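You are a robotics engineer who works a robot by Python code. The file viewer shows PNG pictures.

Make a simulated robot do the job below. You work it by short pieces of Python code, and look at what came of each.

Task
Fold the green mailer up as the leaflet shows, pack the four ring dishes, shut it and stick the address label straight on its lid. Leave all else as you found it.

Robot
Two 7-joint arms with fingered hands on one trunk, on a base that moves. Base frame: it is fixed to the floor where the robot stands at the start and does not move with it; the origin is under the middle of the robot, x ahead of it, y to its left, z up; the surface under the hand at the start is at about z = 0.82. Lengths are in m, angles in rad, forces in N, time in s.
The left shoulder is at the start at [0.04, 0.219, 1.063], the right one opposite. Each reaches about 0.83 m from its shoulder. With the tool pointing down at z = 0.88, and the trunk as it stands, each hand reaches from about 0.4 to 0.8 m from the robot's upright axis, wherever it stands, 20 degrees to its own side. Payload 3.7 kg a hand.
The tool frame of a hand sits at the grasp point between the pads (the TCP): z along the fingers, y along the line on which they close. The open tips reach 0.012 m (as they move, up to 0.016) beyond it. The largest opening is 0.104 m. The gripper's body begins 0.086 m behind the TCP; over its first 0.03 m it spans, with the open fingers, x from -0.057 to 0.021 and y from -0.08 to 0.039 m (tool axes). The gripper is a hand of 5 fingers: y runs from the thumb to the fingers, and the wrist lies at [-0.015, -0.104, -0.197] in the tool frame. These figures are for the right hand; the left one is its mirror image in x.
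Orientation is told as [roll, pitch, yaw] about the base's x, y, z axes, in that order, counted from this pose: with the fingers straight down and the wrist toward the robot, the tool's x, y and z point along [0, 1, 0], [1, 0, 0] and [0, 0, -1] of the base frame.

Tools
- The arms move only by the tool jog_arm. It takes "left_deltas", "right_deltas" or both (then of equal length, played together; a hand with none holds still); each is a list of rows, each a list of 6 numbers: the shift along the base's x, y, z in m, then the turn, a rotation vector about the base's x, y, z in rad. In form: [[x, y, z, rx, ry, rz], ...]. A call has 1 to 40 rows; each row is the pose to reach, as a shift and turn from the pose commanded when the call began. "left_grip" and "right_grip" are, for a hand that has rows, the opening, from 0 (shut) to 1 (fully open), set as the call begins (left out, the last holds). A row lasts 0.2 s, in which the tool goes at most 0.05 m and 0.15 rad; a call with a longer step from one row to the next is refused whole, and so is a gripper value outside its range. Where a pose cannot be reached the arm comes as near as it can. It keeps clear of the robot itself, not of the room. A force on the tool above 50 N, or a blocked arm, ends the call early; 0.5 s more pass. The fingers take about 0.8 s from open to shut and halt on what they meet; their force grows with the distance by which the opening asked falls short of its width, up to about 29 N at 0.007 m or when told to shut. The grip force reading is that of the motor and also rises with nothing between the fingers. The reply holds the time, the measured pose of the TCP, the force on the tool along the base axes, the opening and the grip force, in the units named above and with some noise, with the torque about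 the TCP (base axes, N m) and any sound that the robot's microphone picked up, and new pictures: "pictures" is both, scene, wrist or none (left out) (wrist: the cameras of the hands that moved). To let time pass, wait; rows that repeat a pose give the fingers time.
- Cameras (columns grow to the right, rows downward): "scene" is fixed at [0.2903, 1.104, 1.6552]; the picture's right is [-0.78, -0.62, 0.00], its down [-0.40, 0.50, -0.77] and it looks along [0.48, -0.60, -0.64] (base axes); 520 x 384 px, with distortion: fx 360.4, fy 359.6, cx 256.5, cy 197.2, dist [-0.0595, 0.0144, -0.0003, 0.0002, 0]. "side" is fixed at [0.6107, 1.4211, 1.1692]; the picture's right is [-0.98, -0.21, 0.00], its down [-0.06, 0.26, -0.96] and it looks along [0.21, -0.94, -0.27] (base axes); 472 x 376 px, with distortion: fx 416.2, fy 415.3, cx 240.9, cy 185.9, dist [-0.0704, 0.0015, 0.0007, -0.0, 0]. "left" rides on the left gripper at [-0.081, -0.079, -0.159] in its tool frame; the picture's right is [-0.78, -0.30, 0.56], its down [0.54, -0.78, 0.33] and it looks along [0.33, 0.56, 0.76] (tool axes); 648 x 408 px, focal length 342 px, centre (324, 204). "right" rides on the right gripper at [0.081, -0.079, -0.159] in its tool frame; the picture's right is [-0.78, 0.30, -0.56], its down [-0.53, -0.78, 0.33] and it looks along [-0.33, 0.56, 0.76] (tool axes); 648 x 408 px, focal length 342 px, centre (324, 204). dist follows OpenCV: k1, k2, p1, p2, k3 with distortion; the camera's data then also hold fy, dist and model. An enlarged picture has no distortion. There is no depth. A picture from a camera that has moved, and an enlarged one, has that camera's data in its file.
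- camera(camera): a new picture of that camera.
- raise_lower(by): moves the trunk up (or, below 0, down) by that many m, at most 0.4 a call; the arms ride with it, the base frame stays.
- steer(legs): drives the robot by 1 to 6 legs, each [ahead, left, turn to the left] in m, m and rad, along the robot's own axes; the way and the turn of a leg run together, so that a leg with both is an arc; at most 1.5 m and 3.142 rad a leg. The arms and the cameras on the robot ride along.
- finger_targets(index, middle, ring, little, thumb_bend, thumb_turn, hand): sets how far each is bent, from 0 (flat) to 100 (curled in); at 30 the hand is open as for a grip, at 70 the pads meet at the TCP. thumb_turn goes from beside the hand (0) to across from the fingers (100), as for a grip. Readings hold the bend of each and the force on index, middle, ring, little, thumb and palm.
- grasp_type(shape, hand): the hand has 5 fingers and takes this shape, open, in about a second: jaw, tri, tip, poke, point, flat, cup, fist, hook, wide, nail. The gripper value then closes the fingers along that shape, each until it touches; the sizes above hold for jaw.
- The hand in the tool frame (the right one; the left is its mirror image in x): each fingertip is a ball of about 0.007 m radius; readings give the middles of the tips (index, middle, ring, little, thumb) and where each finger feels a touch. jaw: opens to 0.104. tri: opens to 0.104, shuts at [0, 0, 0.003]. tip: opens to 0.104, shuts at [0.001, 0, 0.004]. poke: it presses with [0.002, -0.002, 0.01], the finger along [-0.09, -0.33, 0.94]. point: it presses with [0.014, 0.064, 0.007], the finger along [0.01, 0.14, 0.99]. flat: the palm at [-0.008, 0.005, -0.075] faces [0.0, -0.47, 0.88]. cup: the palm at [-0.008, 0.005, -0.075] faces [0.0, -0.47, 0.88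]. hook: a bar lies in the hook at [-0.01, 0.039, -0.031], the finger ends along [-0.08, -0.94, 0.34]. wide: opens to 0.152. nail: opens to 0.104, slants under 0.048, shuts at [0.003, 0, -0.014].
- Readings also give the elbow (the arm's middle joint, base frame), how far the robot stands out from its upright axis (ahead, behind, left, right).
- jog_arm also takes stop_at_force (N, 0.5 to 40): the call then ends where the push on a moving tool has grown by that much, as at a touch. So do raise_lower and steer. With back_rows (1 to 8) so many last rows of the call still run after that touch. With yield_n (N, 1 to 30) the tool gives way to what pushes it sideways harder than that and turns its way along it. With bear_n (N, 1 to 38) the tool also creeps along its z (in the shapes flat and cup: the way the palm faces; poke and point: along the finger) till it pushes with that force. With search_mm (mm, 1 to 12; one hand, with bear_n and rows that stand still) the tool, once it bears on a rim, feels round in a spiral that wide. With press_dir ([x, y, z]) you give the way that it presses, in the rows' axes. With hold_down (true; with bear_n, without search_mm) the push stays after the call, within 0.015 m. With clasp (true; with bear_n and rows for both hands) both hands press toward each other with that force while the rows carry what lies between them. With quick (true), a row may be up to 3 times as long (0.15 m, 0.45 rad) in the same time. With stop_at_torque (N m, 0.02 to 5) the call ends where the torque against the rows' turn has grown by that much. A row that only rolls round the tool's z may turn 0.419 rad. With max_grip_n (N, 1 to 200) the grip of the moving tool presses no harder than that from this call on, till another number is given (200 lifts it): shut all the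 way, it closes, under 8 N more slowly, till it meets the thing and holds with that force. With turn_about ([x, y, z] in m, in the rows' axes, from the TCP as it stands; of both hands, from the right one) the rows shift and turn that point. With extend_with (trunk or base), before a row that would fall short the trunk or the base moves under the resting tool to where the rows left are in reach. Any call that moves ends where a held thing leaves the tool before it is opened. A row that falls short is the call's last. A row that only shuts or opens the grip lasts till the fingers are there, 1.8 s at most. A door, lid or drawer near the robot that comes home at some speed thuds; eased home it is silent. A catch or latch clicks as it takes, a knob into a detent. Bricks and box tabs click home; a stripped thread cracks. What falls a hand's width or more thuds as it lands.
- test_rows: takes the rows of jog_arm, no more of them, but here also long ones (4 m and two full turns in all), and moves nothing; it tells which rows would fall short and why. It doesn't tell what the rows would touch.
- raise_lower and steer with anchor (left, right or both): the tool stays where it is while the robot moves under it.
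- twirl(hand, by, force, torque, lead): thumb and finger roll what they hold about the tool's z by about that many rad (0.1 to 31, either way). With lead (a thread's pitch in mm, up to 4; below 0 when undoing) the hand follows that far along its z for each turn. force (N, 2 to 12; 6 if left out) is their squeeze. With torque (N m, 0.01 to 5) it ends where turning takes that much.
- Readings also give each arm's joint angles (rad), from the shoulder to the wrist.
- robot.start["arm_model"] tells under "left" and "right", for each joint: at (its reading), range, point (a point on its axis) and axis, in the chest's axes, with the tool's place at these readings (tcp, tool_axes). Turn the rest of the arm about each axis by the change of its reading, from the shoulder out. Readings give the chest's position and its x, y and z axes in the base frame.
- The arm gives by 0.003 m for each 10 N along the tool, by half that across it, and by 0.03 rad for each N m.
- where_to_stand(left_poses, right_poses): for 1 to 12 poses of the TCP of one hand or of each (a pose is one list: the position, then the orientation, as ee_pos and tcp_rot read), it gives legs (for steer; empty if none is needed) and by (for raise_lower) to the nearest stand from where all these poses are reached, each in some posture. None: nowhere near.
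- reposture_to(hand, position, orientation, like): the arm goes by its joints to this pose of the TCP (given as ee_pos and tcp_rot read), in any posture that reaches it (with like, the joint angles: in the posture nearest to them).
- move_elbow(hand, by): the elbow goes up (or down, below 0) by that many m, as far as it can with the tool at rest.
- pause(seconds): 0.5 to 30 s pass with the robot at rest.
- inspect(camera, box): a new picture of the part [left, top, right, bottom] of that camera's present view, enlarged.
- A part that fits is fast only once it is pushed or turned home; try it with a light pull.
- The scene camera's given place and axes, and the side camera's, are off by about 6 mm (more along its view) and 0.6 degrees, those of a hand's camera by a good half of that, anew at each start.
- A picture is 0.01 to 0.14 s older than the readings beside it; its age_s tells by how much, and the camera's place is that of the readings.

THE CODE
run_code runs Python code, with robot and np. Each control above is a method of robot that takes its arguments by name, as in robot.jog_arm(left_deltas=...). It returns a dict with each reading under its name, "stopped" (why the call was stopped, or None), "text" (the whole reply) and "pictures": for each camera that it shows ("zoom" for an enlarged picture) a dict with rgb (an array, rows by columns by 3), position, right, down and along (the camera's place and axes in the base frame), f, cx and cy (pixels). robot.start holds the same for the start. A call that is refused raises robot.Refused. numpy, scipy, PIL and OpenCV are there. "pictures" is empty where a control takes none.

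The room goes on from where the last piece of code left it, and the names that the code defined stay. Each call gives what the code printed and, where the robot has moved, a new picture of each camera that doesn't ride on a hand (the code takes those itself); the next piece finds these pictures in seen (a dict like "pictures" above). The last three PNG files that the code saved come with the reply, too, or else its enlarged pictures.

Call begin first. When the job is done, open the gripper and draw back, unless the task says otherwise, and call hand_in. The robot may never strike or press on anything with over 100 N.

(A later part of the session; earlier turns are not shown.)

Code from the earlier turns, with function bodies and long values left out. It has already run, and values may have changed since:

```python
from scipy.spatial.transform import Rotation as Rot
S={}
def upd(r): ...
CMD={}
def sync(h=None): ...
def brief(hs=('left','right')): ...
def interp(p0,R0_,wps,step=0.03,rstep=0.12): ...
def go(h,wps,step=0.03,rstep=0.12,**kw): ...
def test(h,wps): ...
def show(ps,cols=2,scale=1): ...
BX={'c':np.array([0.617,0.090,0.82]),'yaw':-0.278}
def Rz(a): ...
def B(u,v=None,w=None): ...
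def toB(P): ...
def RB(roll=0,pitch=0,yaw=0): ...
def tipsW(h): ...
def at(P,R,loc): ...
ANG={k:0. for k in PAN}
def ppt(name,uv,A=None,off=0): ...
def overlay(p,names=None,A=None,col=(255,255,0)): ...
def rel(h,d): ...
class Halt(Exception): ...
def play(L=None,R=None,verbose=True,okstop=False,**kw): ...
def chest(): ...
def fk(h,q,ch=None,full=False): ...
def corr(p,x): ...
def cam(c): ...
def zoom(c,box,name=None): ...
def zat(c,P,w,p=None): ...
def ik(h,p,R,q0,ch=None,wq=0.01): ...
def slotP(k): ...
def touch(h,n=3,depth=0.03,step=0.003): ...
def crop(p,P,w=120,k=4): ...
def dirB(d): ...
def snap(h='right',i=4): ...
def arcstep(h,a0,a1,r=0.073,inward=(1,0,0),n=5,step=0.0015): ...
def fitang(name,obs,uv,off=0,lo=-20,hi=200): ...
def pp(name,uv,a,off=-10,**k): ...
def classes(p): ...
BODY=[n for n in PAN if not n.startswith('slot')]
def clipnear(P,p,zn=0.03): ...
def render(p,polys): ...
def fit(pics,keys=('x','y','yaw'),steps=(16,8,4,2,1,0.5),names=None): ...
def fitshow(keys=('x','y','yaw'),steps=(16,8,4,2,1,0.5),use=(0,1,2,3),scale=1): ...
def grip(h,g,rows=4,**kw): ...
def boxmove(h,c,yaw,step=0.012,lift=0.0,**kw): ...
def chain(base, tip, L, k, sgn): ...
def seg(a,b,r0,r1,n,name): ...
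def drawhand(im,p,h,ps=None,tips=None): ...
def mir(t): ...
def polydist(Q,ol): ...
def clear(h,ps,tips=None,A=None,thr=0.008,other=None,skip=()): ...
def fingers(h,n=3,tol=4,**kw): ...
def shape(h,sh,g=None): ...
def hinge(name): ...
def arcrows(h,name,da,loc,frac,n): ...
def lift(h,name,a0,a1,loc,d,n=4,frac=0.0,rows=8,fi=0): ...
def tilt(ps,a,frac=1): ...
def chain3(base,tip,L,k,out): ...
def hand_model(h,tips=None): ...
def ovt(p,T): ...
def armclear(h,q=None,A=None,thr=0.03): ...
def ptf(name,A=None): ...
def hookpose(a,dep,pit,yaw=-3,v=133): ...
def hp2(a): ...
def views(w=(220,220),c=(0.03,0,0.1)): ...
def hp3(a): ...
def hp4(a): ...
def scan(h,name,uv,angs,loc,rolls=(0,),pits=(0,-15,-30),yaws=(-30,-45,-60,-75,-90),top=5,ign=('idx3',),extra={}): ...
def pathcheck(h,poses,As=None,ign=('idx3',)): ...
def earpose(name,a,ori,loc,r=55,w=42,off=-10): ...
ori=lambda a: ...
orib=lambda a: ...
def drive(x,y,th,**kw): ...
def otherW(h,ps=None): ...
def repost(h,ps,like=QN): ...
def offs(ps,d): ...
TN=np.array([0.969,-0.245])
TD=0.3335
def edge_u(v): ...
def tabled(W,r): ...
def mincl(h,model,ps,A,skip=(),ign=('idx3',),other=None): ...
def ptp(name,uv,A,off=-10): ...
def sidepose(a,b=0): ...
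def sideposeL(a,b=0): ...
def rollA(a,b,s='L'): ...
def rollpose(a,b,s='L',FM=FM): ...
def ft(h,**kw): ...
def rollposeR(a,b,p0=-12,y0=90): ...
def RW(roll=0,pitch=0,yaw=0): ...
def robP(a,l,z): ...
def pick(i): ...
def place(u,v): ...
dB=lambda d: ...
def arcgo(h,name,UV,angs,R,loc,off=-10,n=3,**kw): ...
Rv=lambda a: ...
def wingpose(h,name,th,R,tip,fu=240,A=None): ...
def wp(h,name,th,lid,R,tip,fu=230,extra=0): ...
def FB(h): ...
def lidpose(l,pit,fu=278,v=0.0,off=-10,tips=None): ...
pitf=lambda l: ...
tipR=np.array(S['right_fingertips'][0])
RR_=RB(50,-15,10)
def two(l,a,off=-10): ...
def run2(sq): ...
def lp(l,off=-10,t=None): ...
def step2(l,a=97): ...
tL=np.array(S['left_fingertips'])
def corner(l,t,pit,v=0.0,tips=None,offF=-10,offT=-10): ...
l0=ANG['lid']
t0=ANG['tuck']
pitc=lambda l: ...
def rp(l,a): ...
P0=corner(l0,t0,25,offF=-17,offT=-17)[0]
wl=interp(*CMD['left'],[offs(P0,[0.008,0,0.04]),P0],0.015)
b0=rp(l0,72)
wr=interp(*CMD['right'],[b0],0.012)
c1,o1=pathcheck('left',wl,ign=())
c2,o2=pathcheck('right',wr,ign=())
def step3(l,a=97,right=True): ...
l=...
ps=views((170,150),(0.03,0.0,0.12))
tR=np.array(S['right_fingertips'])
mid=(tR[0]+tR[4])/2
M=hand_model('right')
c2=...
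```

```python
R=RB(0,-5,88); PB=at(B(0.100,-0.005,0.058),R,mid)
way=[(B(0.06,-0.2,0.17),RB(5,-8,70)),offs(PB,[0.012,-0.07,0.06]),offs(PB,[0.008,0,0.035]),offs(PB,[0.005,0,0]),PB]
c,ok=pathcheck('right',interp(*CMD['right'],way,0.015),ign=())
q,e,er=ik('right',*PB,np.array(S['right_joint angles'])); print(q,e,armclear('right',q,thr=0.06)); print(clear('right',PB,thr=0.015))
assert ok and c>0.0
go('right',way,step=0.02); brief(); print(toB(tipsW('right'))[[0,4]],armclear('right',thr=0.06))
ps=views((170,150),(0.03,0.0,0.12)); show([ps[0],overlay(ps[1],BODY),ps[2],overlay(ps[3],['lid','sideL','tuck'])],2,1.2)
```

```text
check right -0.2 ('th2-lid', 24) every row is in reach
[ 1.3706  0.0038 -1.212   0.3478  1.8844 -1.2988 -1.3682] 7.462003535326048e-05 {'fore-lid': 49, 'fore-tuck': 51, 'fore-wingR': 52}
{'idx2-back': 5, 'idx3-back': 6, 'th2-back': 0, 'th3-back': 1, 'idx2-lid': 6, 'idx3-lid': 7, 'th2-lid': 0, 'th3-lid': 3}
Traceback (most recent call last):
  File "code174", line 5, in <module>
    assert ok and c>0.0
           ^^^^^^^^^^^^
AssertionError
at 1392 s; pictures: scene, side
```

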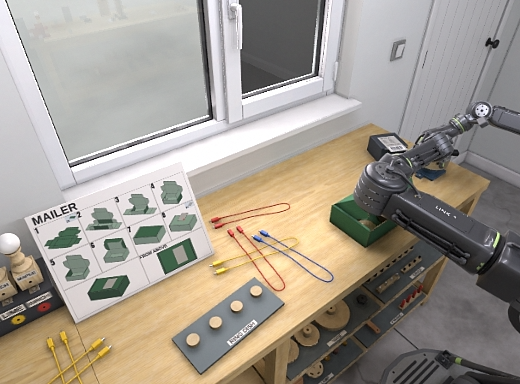

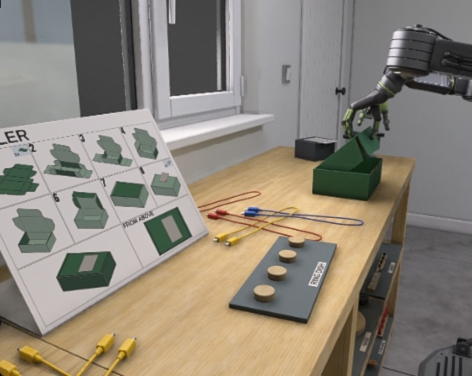

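```python
R=RB(0,-10,91); PB=at(B(0.100,-0.01,0.056),R,mid)
way=[(B(0.06,-0.2,0.17),RB(5,-8,70)),offs(PB,[0.008,-0.07,0.06]),offs(PB,[0.005,0,0.035]),offs(PB,[0.004,0,0]),PB]
c,ok=pathcheck('right',interp(*CMD['right'],way,0.015),ign=()); print(clear('right',PB,thr=0.01))
assert ok and c>0.0
go('right',way,step=0.02); brief(); print(toB(tipsW('right'))[[0,4]],armclear('right',thr=0.06))
ps=views((170,150),(0.03,0.0,0.12)); show([ps[0],overlay(ps[1],BODY),ps[2],overlay(ps[3],['lid','sideL','tuck'])],2,1.2)
```

```text
check right 1.3 ('th2-back', 24) right hand would fall short: row 23, 24 (row 23: the arm is stretched; short by 0.012 m and 0.0 rad; another posture of the arm reaches the last pose; with exte
{'idx2-back': 4, 'idx3-back': 3, 'th2-back': 1, 'th3-back': 5, 'idx2-lid': 4, 'idx3-lid': 4, 'th2-lid': 3}
Traceback (most recent call last):
  File "code175", line 4, in <module>
    assert ok and c>0.0
           ^^^^^^^^^^^^
AssertionError
at 1392 s; pictures: scene, side
```

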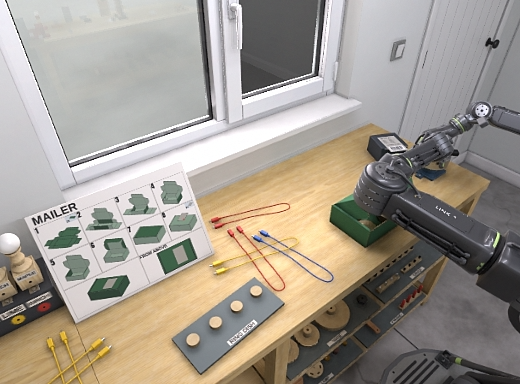

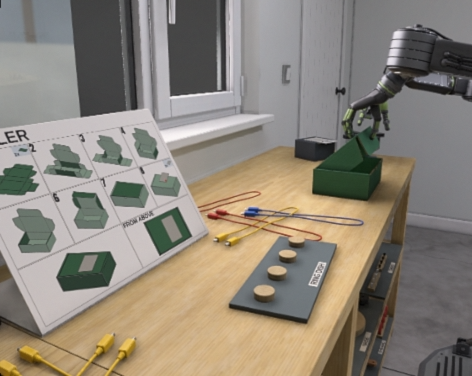

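```python
r=upd(robot.steer(legs=[[0.015,0,0.16]],anchor='both')); print(S['robot x, y, heading'],r['stopped'],np.array(S['robot x, y, heading'][:2])@TN[:2]-TD); sync('left'); sync('right'); brief()
ps=views((170,150),(0.03,0.0,0.12)); fit(ps,keys=('lid','x','y','yaw','tuck'),steps=(2,1,0.5))
R=RB(0,-8,91); PB=at(B(0.100,-0.008,0.056),R,mid)
way=[(B(0.06,-0.2,0.17),RB(5,-8,70)),offs(PB,[0.010,-0.07,0.06]),offs(PB,[0.008,0,0.035]),offs(PB,[0.006,0,0]),PB]
c,ok=pathcheck('right',interp(*CMD['right'],way,0.015),ign=()); print(clear('right',PB,thr=0.01))
assert ok and c>0.0
go('right',way,step=0.02); brief(); print(toB(tipsW('right'))[[0,4]],armclear('right',thr=0.06))
ps=views((170,150),(0.03,0.0,0.12)); show([ps[0],overlay(ps[1],BODY),ps[2],overlay(ps[3],['lid','sideL','tuck'])],2,1.2)
```

```text
[0.0532, 0.3099, -0.108] None -0.35787470000000005
left pos [0.5184 0.1695 0.9797] rpy [ 0.003 -0.018 -0.238] F [-0.9, 0.3, 2.0] w 0.0391 ff [0.1, 1.0, 0.0, 0.1, 1.8, 0.0]
right pos [ 0.4693 -0.0283  0.986 ] rpy [ 0.352 -0.174  0.456] F [-0.3, 0.5, -0.4] w 0.0948 ff [0.0, 0.0, 0.1, 0.0, 0.0, 0.1]
fit c [0.5414 0.1682 0.8205] yaw -0.2650 {'lid': 53.6, 'tuck': 92.8}
  check right 1.3 ('th2-back', 24) every row is in reach
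{'idx2-back': 3, 'idx3-back': 3, 'th2-back': 1, 'th3-back': 5, 'idx2-lid': 3, 'idx3-lid': 4, 'th2-lid': 2, 'th3-lid': 9}
left pos [0.5184 0.1692 0.9801] rpy [ 0.003 -0.02  -0.238] F [-0.5, 1.1, 0.8] w 0.0386 ff [0.1, 1.0, 0.0, 0.1, 1.8, 0.0]
right pos [0.6368 0.1337 0.8791] rpy [-0.001 -0.138  1.321] F [-0.7, 0.5, 0.3] w 0.0948 ff [0.0, 0.0, 0.1, 0.1, 0.1, 0.0]
[[ 0.0994  0.0456  0.0622]
 [ 0.1025 -0.0627  0.0482]] {}
at 1398 s; pictures: scene, side, v132.png
```

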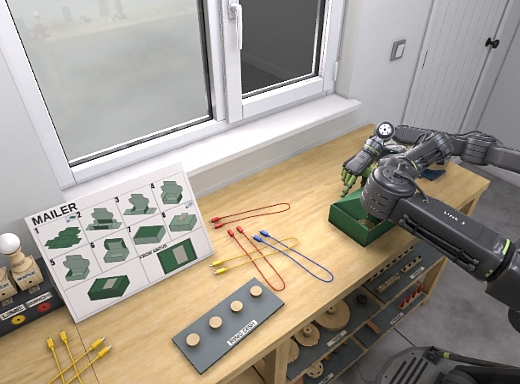

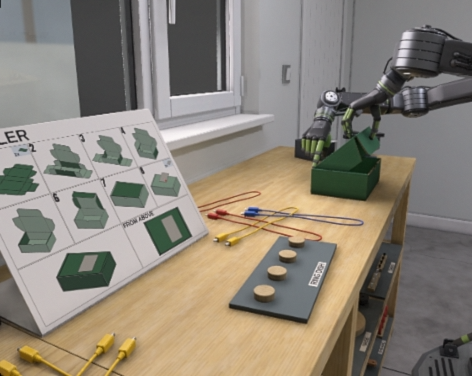

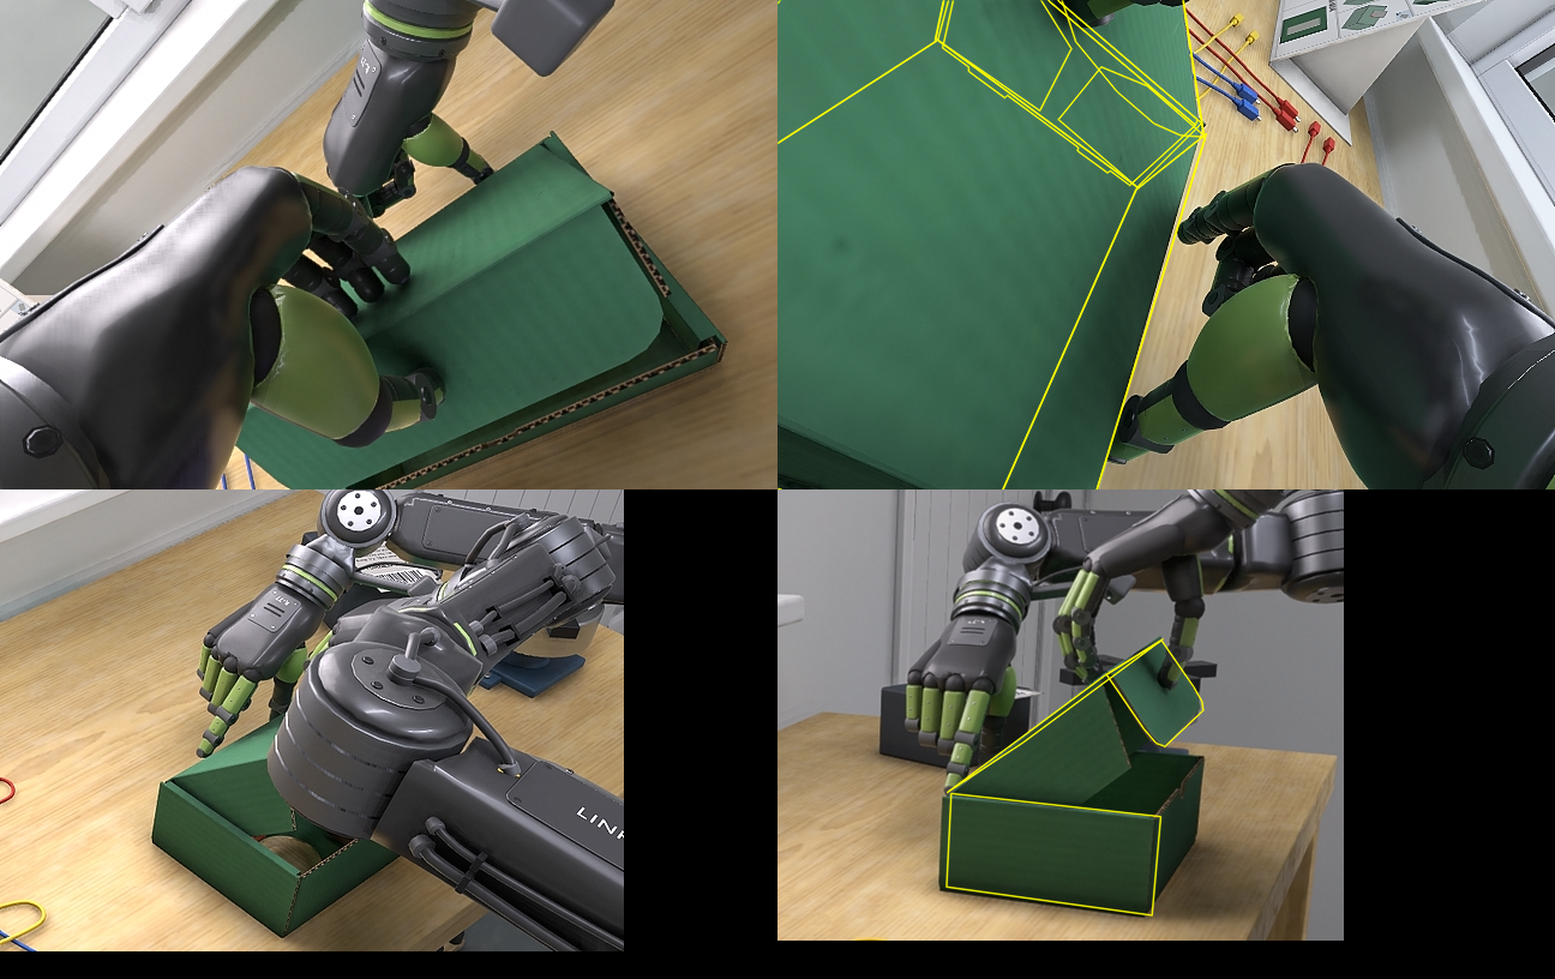

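```python
pitc=lambda l: 52-l
def step4(l,t):
    P,d=corner(l,t,pitc(l),offF=-9,offT=-8)
    play(L=[P]*2); print(l,t,d,FB('left'),S['left_finger forces'],FB('right'),S['right_finger forces'][0],S['right_finger forces'][4])
for l,t in[(54,93),(56,96),(58,99),(60,102),(62,105),(64,107)]:
    step4(l,t)
    if np.linalg.norm(FB('left'))>9: break
ANG.update(lid=l,tuck=101)
ps=views((170,150),(0.0,0.0,0.1)); fit(ps,keys=('lid','tuck','x','y','yaw'),steps=(2,1,0.5))
show([ps[0],overlay(ps[3],['lid','sideL','tuck','front']),zat('left',B(-0.075,-0.1,0.08),200),zat('side',B(-0.07,0.05,0.1),60)],2,1.2)
```

```text
54 93 (np.float64(33.5), np.float64(28.0)) [-1.  -1.4  2.7] [0.1, 1.1, 0.1, 0.1, 1.2, 0.0] [ 0.4  0.3 -1.3] 0.0 0.0
56 96 (np.float64(35.0), np.float64(27.7)) [-0.9 -0.2  2.3] [0.1, 1.6, 0.0, 0.0, 2.1, 0.1] [ 0.   0.7 -0.1] 0.0 0.1
58 99 (np.float64(36.4), np.float64(27.5)) [-2.2 -0.5  2.4] [0.1, 1.1, 0.1, 0.0, 2.5, 0.0] [0.1 0.3 0.2] 0.0 0.0
60 102 (np.float64(37.9), np.float64(27.4)) [-1.4 -0.5  2.8] [0.1, 1.7, 0.1, 0.0, 1.8, 0.0] [-0.5  0.4  0.2] 0.0 0.0
62 105 (np.float64(39.4), np.float64(27.3)) [-0.5 -0.2  2.9] [0.0, 2.2, 0.1, 0.1, 1.7, 0.1] [ 0.5 -0.6  0.2] 0.0 0.0
64 107 (np.float64(40.4), np.float64(27.3)) [-1.3 -1.5  2.8] [0.1, 1.7, 0.1, 0.0, 2.6, 0.1] [-0.4 -0.1  0.1] 0.0 0.2
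fit c [0.546  0.1721 0.8205] yaw -0.2450 {'lid': 64.0, 'tuck': 93.8}
at 1402 s; pictures: scene, side, v133.png
```

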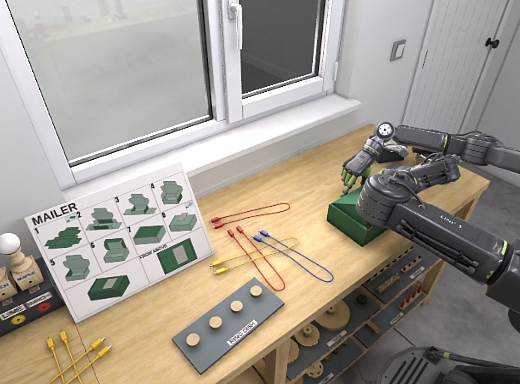

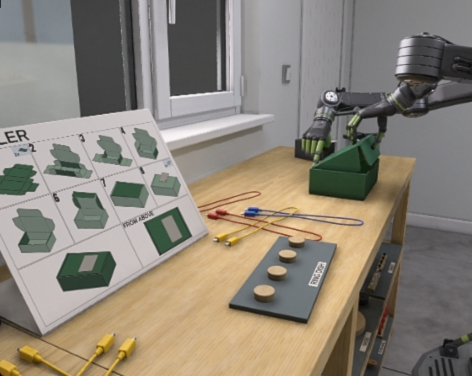

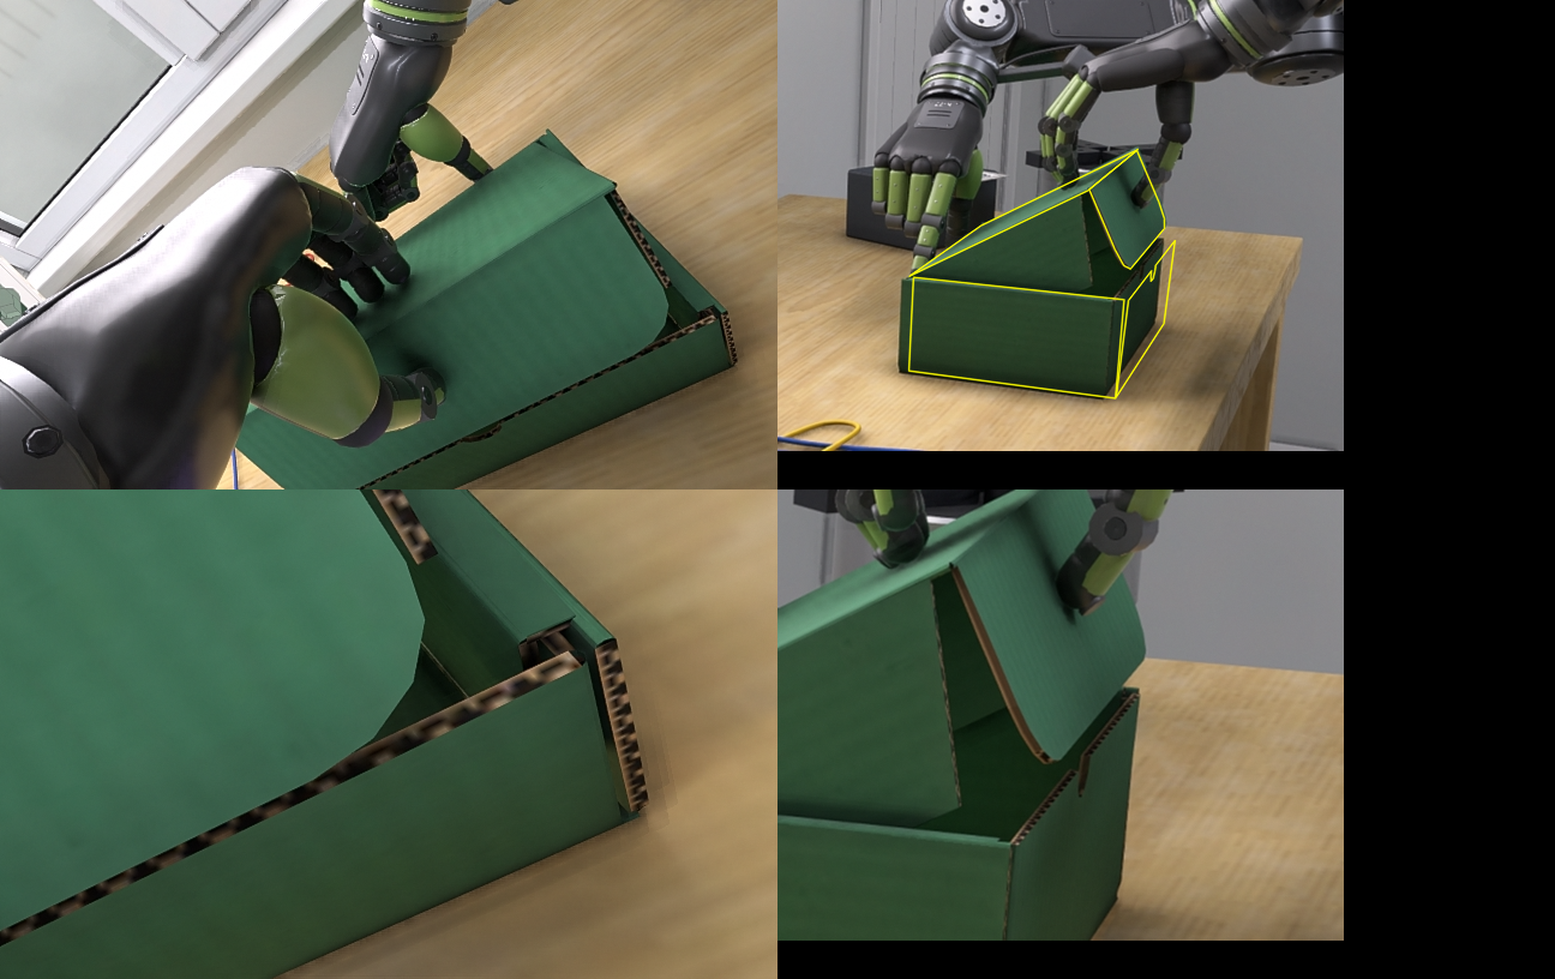

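```python
for k in range(3):
    go('left',[rel('left',[0.002,0,0.0005])]*1); print(FB('left'),S['left_finger forces'],FB('right'),S['right_finger forces'])
BX['c']=B(0.005,0,0); ANG['tuck']=101
ps=views((170,150),(0.0,0.0,0.1)); fit(ps,keys=('x','y','yaw','lid','tuck'),steps=(1,0.5))
show([overlay(ps[0],['lid','sideR','tuck','front']),overlay(ps[3],['lid','sideL','tuck','front']),zat('left',B(-0.075,-0.1,0.08),200),zat('side',B(-0.07,0.05,0.1),60)],2,1.2)
```

```text
[-1.9  1.3  2.1] [0.0, 0.9, 0.1, 0.0, 2.6, 0.1] [0.8 0.5 0. ] [0.1, 0.0, 0.0, 0.1, 0.6, 0.0]
[-2.  -0.2  1.9] [0.0, 0.8, 0.1, 0.0, 2.9, 0.1] [ 1.1 -0.4  0.1] [0.2, 0.0, 0.0, 0.0, 1.2, 0.1]
[-3.3  0.3  1.4] [0.0, 0.1, 0.1, 0.1, 3.1, 0.1] [1.3 0.4 0. ] [0.2, 0.0, 0.0, 0.1, 1.5, 0.1]
fit c [0.5482 0.1705 0.8205] yaw -0.2525 {'lid': 63.2, 'tuck': 98.6}
at 1404 s; pictures: scene, side, v134.png
```

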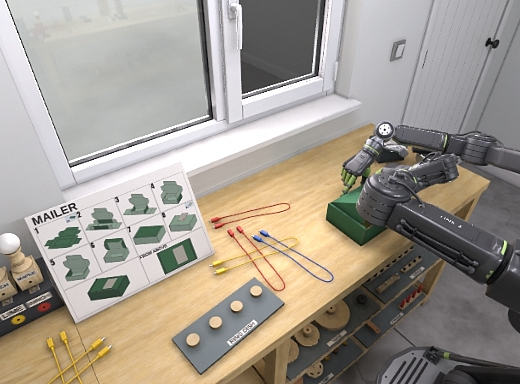

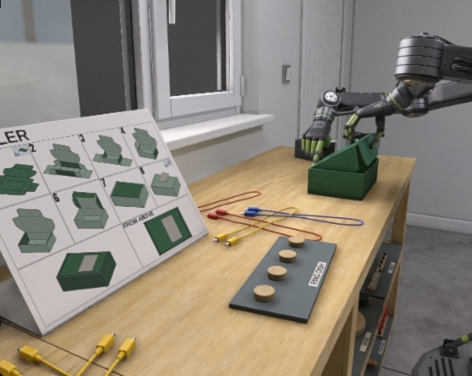

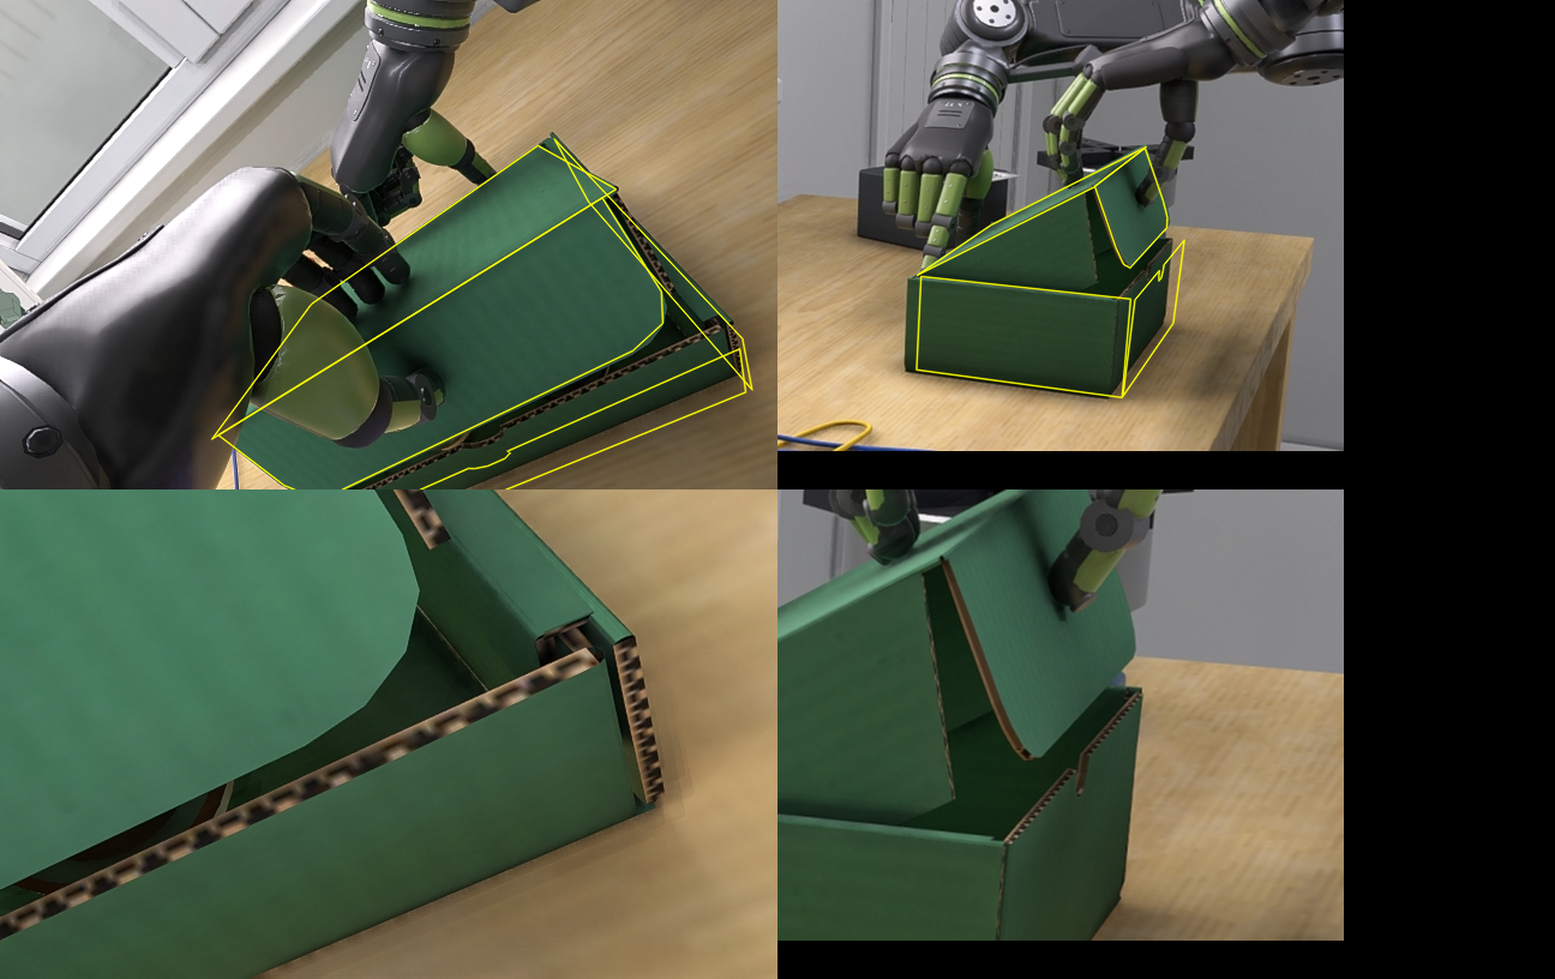

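```python
BX['c']=B(0.007,0,0); ANG.update(back=90.5,lid=58,front=90)
fit(ps,keys=('x','y','yaw','back','lid','tuck'),steps=(2,1,0.5))
print('tuck tip outer',ppt('tuck',(366,0),ANG,-3),'front top inner',ppt('front',(-150.5,0),ANG,0))
show([overlay(ps[0],['lid','sideR','tuck','front']),overlay(ps[3],['lid','sideL','tuck','front']),overlay(zat('left',B(-0.075,-0.1,0.08),200),['tuck','front','sideR']),overlay(zat('side',B(-0.07,0.05,0.1),60),['tuck','front','sideL'])],2,1.2)
```

```text
fit c [0.554  0.169  0.8205] yaw -0.2500 {'back': 90.5, 'lid': 57.6, 'tuck': 99.4}
tuck tip outer [-0.078   0.      0.0938] front top inner [-0.0775  0.      0.0763]
at 1404 s; pictures: v135.png
```

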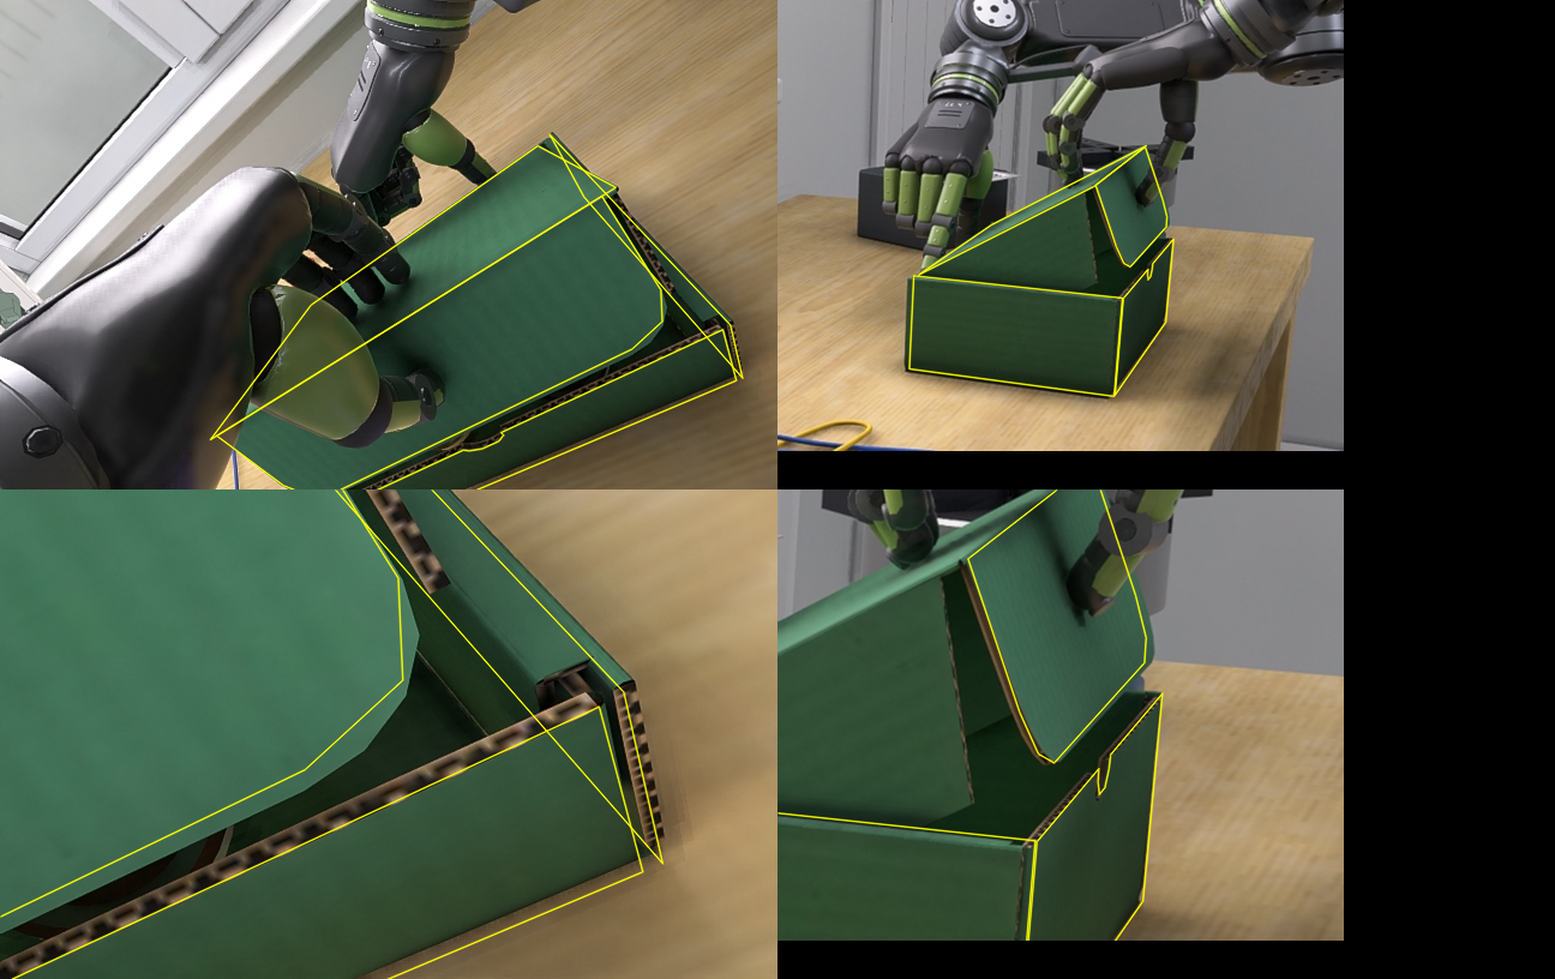

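```python
lr,tr=ANG['lid'],ANG['tuck']
ref=corner(lr,tr,-12)[0]; dlt=CMD['left'][0]-ref[0]; print(toB(CMD['left'][0])-toB(ref[0]), Rot.from_matrix(CMD['left'][1]@ref[1].T).as_rotvec())
dlt=dB([dlt@dB([1,0,0]),dlt@dB([0,1,0]),dlt[2]])
def step5(l,t,ex=(0,0,0)):
    P,d=corner(l,t,-12-0.6*(l-lr)); P=(P[0]+dlt+dB(ex),P[1])
    play(L=[P]*2); print(round(l,1),round(t,1),d,FB('left'),S['left_finger forces'],FB('right'),S['right_finger forces'][0],S['right_finger forces'][4])
for dl,dt in[(1,3),(2,6),(3,9),(4,11)]:
    step5(lr+dl,tr+dt,(0.0003*dl,0,-0.0004*dl))
    if np.linalg.norm(FB('left'))>9: break
ANG.update(lid=lr+dl,tuck=tr+dt-2)
ps=views((170,150),(0.0,0.0,0.1)); fit(ps,keys=('lid','tuck'),steps=(2,1,0.5))
print('tuck tip outer',ppt('tuck',(366,0),ANG,-3))
show([overlay(ps[0],['lid','sideR','tuck','front']),overlay(ps[3],['lid','sideL','tuck','front']),zat('left',B(-0.075,-0.1,0.08),200),zat('side',B(-0.07,0.05,0.1),60)],2,1.2)
```

```text
[ 0.0044 -0.0035 -0.0047] [-0.     0.    -0.015]
58.6 102.4 (np.float64(35.5), np.float64(26.4)) [-2.5  1.   2. ] [0.0, 0.7, 0.0, 0.1, 3.5, 0.0] [ 2.6  1.  -0.7] 0.5 1.9
59.6 105.4 (np.float64(37.1), np.float64(25.9)) [-3.4  1.   2.6] [0.0, 1.2, 0.1, 0.1, 3.5, 0.0] [ 2.6 -0.7  0.1] 0.5 2.2
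60.6 108.4 (np.float64(38.7), np.float64(25.5)) [-3.7  0.6  2.7] [0.1, 0.7, 0.1, 0.0, 4.0, 0.1] [ 2.9  0.4 -1. ] 0.7 2.3
61.6 110.4 (np.float64(39.8), np.float64(25.2)) [-3.1 -0.4  2.5] [0.1, 0.8, 0.0, 0.0, 4.0, 0.0] [ 3.4 -0.5 -0.4] 0.6 2.3
fit c [0.554  0.169  0.8205] yaw -0.2500 {'lid': 62.8, 'tuck': 110.8}
tuck tip outer [-0.0661  0.      0.0764]
at 1406 s; pictures: scene, side, v136.png
```

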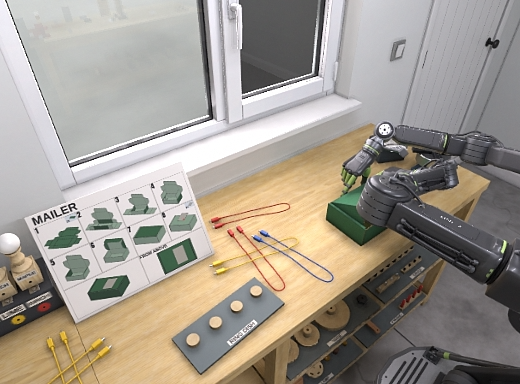

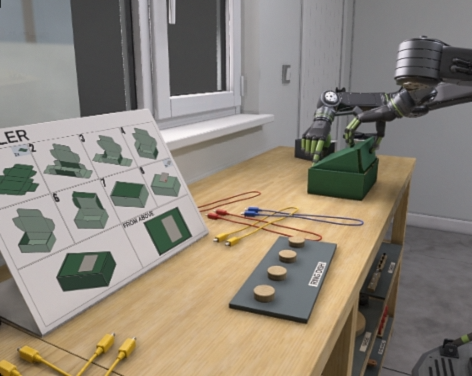

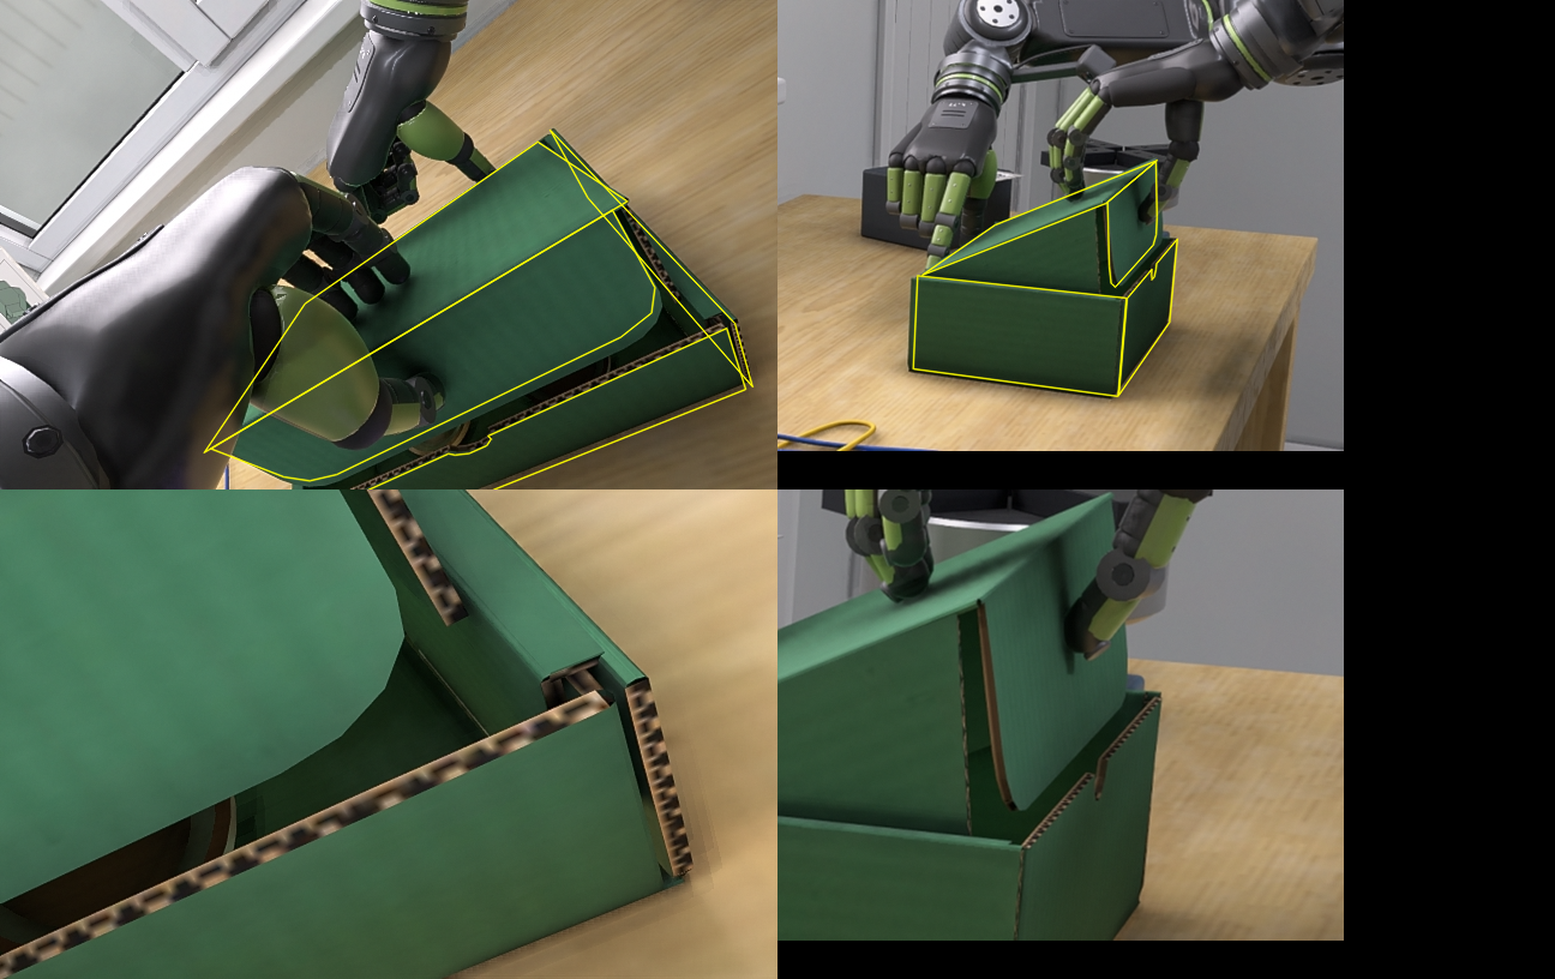

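```python
for dl,dt in[(5.5,11.5),(7,11.5),(8.5,11),(10,9),(11.5,6),(13,3),(14.5,0)]:
    step5(lr+dl,tr+dt,(0.0012,0,-0.0018))
    if np.linalg.norm(FB('left'))>8: break
ANG.update(lid=lr+dl,tuck=tr+dt)
ps=views((170,150),(0.0,0.0,0.1))
show([ps[0],overlay(ps[3],['lid','sideL','tuck','front']),zat('left',B(-0.075,-0.1,0.08),200),zat('side',B(-0.07,0.05,0.1),60)],2,1.2)
```

```text
63.1 110.9 (np.float64(40.2), np.float64(24.7)) [-3.2 -0.2  2.2] [0.1, 2.4, 0.0, 0.0, 3.6, 0.0] [ 2.6 -0.1 -0.2] 0.5 2.2
64.6 110.9 (np.float64(40.4), np.float64(24.2)) [-3.5 -0.2  3. ] [0.0, 3.1, 0.0, 0.1, 3.4, 0.0] [3.8 1.1 0.2] 0.7 2.3
66.1 110.4 (np.float64(40.4), np.float64(23.8)) [-3.4  1.5  3.3] [0.1, 3.1, 0.0, 0.0, 3.5, 0.0] [ 3.4 -1.   0.4] 0.8 2.3
67.6 108.4 (np.float64(39.8), np.float64(23.4)) [-3.6 -1.7  3.6] [0.8, 4.8, 0.0, 0.0, 4.9, 0.1] [ 3.3 -1.5 -0.8] 1.1 2.1
69.1 105.4 (np.float64(38.7), np.float64(23.1)) [-2.2  0.8  3.4] [0.1, 2.9, 0.5, 0.1, 2.9, 0.0] [ 2.6 -1.  -0.1] 0.9 1.9
70.6 102.4 (np.float64(37.7), np.float64(22.8)) [-1.2  0.5  2.8] [0.2, 1.7, 1.3, 0.0, 2.9, 0.0] [ 2.1 -0.7 -0.9] 0.8 1.3
72.1 99.4 (np.float64(36.8), np.float64(22.7)) [-0.7  0.7  1.8] [0.2, 2.6, 1.4, 0.1, 2.8, 0.0] [ 2.2 -0.1  0.7] 0.7 1.3
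at 1413 s; pictures: scene, side, v137.png
```

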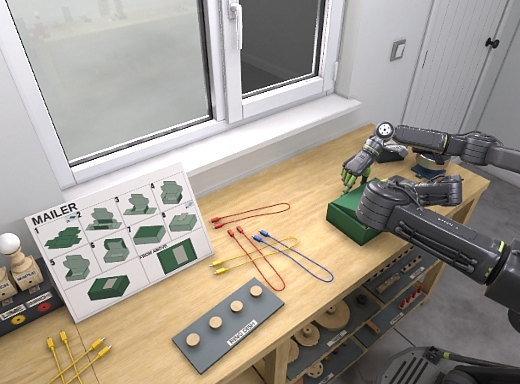

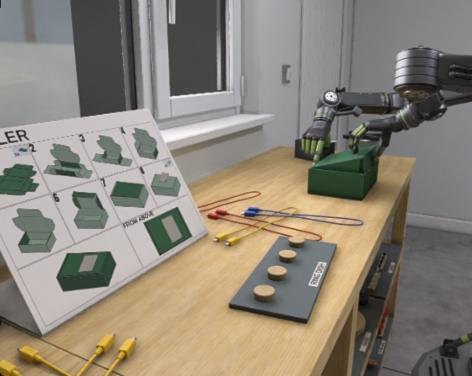

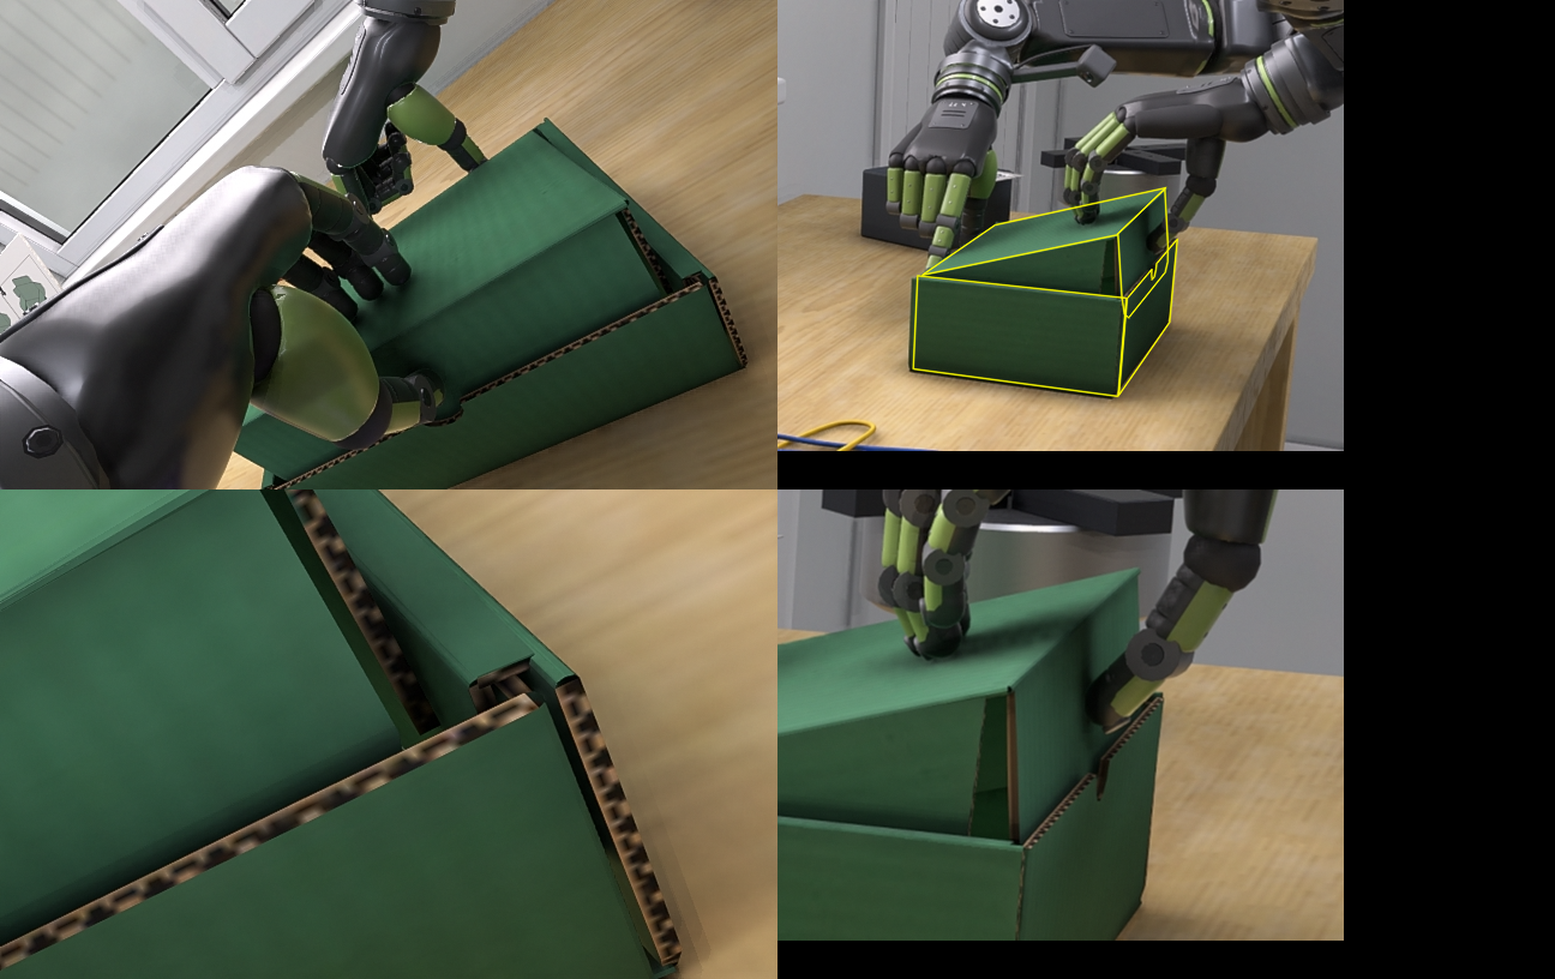

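```python
fl=(tL[0]+tL[1])/2
pf=toB(CMD['left'][0]+CMD['left'][1]@fl); print(pf)
go('left',[at(B(pf+[-0.006,0,0.001]),RB(0,-20,0),fl),at(B(pf+[-0.012,0,0.003]),RB(0,-5,0),fl)],step=0.003,rstep=0.06); print(FB('left'),S['left_finger forces'],toB(tipsW('left'))[[0,1,4]])
go('right',[rel('right',[0.008,0,0]),rel('right',[0.012,0,0.03]),rel('right',[0.01,-0.08,0.07])],step=0.012)
go('right',[(B(0.02,-0.22,0.16),RB(20,-10,50))],step=0.025)
z0=toB(CMD['left'][0]+CMD['left'][1]@fl)
for w in np.arange(z0[2]-0.004,0.083,-0.004):
    u_=z0[0]-0.004*(z0[2]-w)/0.03
    go('left',[at(B(u_,z0[1],w),RB(0,-5,0),fl)]*1); print(round(w,3),FB('left'),S['left_finger forces'],toB(tipsW('left'))[1])
    if FB('left')[2]>9: break
ps=views((170,150),(0.0,0.0,0.1))
show([ps[0],ps[1],zat('scene',B(0,0,0.07),130),zat('side',B(-0.0,0.05,0.07),100)],2,1.2)
```

```text
[-0.0216 -0.0013  0.1124]
  >> stopped in row 7 (left hand): the held thing left the tool; the commanded pose is now the measured one
left pos [0.4974 0.1794 0.9317] rpy [ 0.007 -0.245 -0.252] F [0.7, 0.8, -0.1] w 0.0382 ff [0.0, 0.1, 0.0, 0.0, 0.0, 0.1]
right pos [0.6364 0.1353 0.8781] rpy [-0.001 -0.14   1.319] F [0.0, 0.6, 0.0] w 0.0928 ff [0.0, 0.0, 0.0, 0.0, 0.0, 0.1]
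Traceback (most recent call last):
  File "code182", line 3, in <module>
    go('left',[at(B(pf+[-0.006,0,0.001]),RB(0,-20,0),fl),at(B(pf+[-0.012,0,0.003]),RB(0,-5,0),fl)],step=0.003,rstep=0.06); print(FB('left'),S['left_finger forces'],toB(tipsW('left'))[[0,1,4]])
    ~~^^^^^^^^^^^^^^^^^^^^^^^^^^^^^^^^^^^^^^^^^^^^^^^^^^^^^^^^^^^^^^^^^^^^^^^^^^^^^^^^^^^^^^^^^^^^^^^^^^^^^^^^^^^^^^^^^^^
  File "code8", line 42, in go
    return play(**{('L' if h=='left' else 'R'):ps},**kw)
  File "code16", line 19, in play
    if not okstop: brief(); raise Halt(str(r['stopped']))
                            ^^^^^^^^^^^^^^^^^^^^^^^^^^^^^
Halt: stopped in row 7 (left hand): the held thing left the tool; the commanded pose is now the measured one
at 1414 s; pictures: scene, side
```

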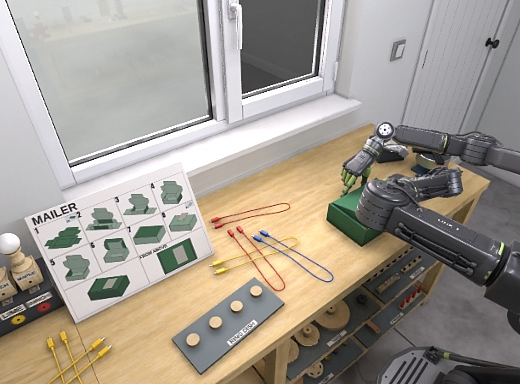

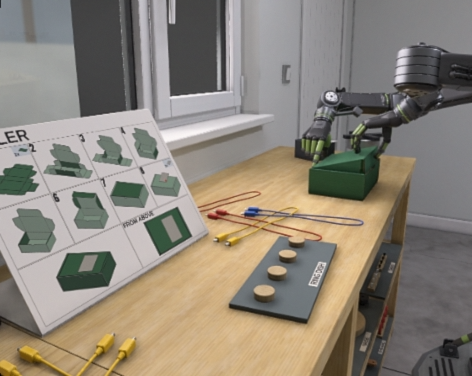

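```python
sync('left')
go('left',[at(B(-0.04,0,0.13),RB(0,-5,0),fl),at(B(-0.052,0,0.13),RB(0,-5,0),fl)],step=0.006,rstep=0.06); print(FB('left'),S['left_finger forces'],toB(tipsW('left'))[[0,1,4]])
go('right',[rel('right',[0.008,0,0]),rel('right',[0.012,0,0.03]),rel('right',[0.01,-0.08,0.07])],step=0.012)
go('right',[(B(0.02,-0.22,0.16),RB(20,-10,50))],step=0.025)
for w in np.arange(0.124,0.078,-0.004):
    u_=-0.052-0.004*(0.124-w)/0.04
    r=go('left',[at(B(u_,0,w),RB(0,-5,0),fl)]); print(round(w,3),FB('left'),S['left_finger forces'],toB(tipsW('left'))[1])
    if FB('left')[2]>9: break
ps=views((170,150),(0.0,0.0,0.1))
show([ps[0],ps[1],zat('scene',B(0,0,0.07),130),zat('side',B(-0.0,0.05,0.07),100)],2,1.2)
```

```text
[-1.  -0.8  0.3] [0.0, 0.0, 0.1, 0.0, 0.0, 0.0] [[-0.0513 -0.0072  0.1315]
 [-0.0509  0.0091  0.132 ]
 [-0.1046 -0.0013  0.1281]]
0.124 [ 0.1 -0.2 -0.3] [0.0, 0.0, 0.0, 0.0, 0.0, 0.1] [-0.0513  0.0085  0.1232]
0.12 [-0.1 -0.5 -0.7] [0.1, 0.0, 0.0, 0.0, 0.0, 0.0] [-0.0498  0.0095  0.1212]
0.116 [-0.3  1.6  1.7] [0.0, 1.9, 0.0, 0.0, 0.1, 0.0] [-0.0506  0.0091  0.1162]
0.112 [2.  0.7 1.8] [0.0, 1.7, 0.1, 0.1, 0.0, 0.0] [-0.0504  0.0095  0.1128]
0.108 [ 0.8 -0.9  1.4] [0.1, 1.6, 0.0, 0.0, 0.1, 0.0] [-0.0526  0.0097  0.1078]
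0.104 [0.7 1.6 1.8] [0.0, 1.5, 0.0, 0.0, 0.0, 0.0] [-0.0543  0.0098  0.1042]
0.1 [-0.4  1.5  1. ] [1.4, 0.3, 0.1, 0.1, 0.1, 0.0] [-0.0533  0.0107  0.1014]
0.096 [-0.4  0.4  1.8] [0.9, 0.7, 0.0, 0.1, 0.0, 0.0] [-0.0539  0.0081  0.0978]
0.092 [-0.  -1.9  0.8] [0.0, 0.9, 0.0, 0.0, 0.0, 0.1] [-0.0553  0.0106  0.0915]
0.088 [0.5 0.1 1.4] [0.0, 1.4, 0.1, 0.0, 0.0, 0.0] [-0.055   0.0085  0.0881]
0.084 [ 0.2 -0.1  0.9] [0.0, 0.9, 0.0, 0.0, 0.0, 0.1] [-0.0558  0.0093  0.0842]
0.08 [0.4 0.9 1.3] [0.0, 1.2, 0.1, 0.0, 0.1, 0.0] [-0.0573  0.0104  0.0802]
at 1428 s; pictures: scene, side, v138.png
```

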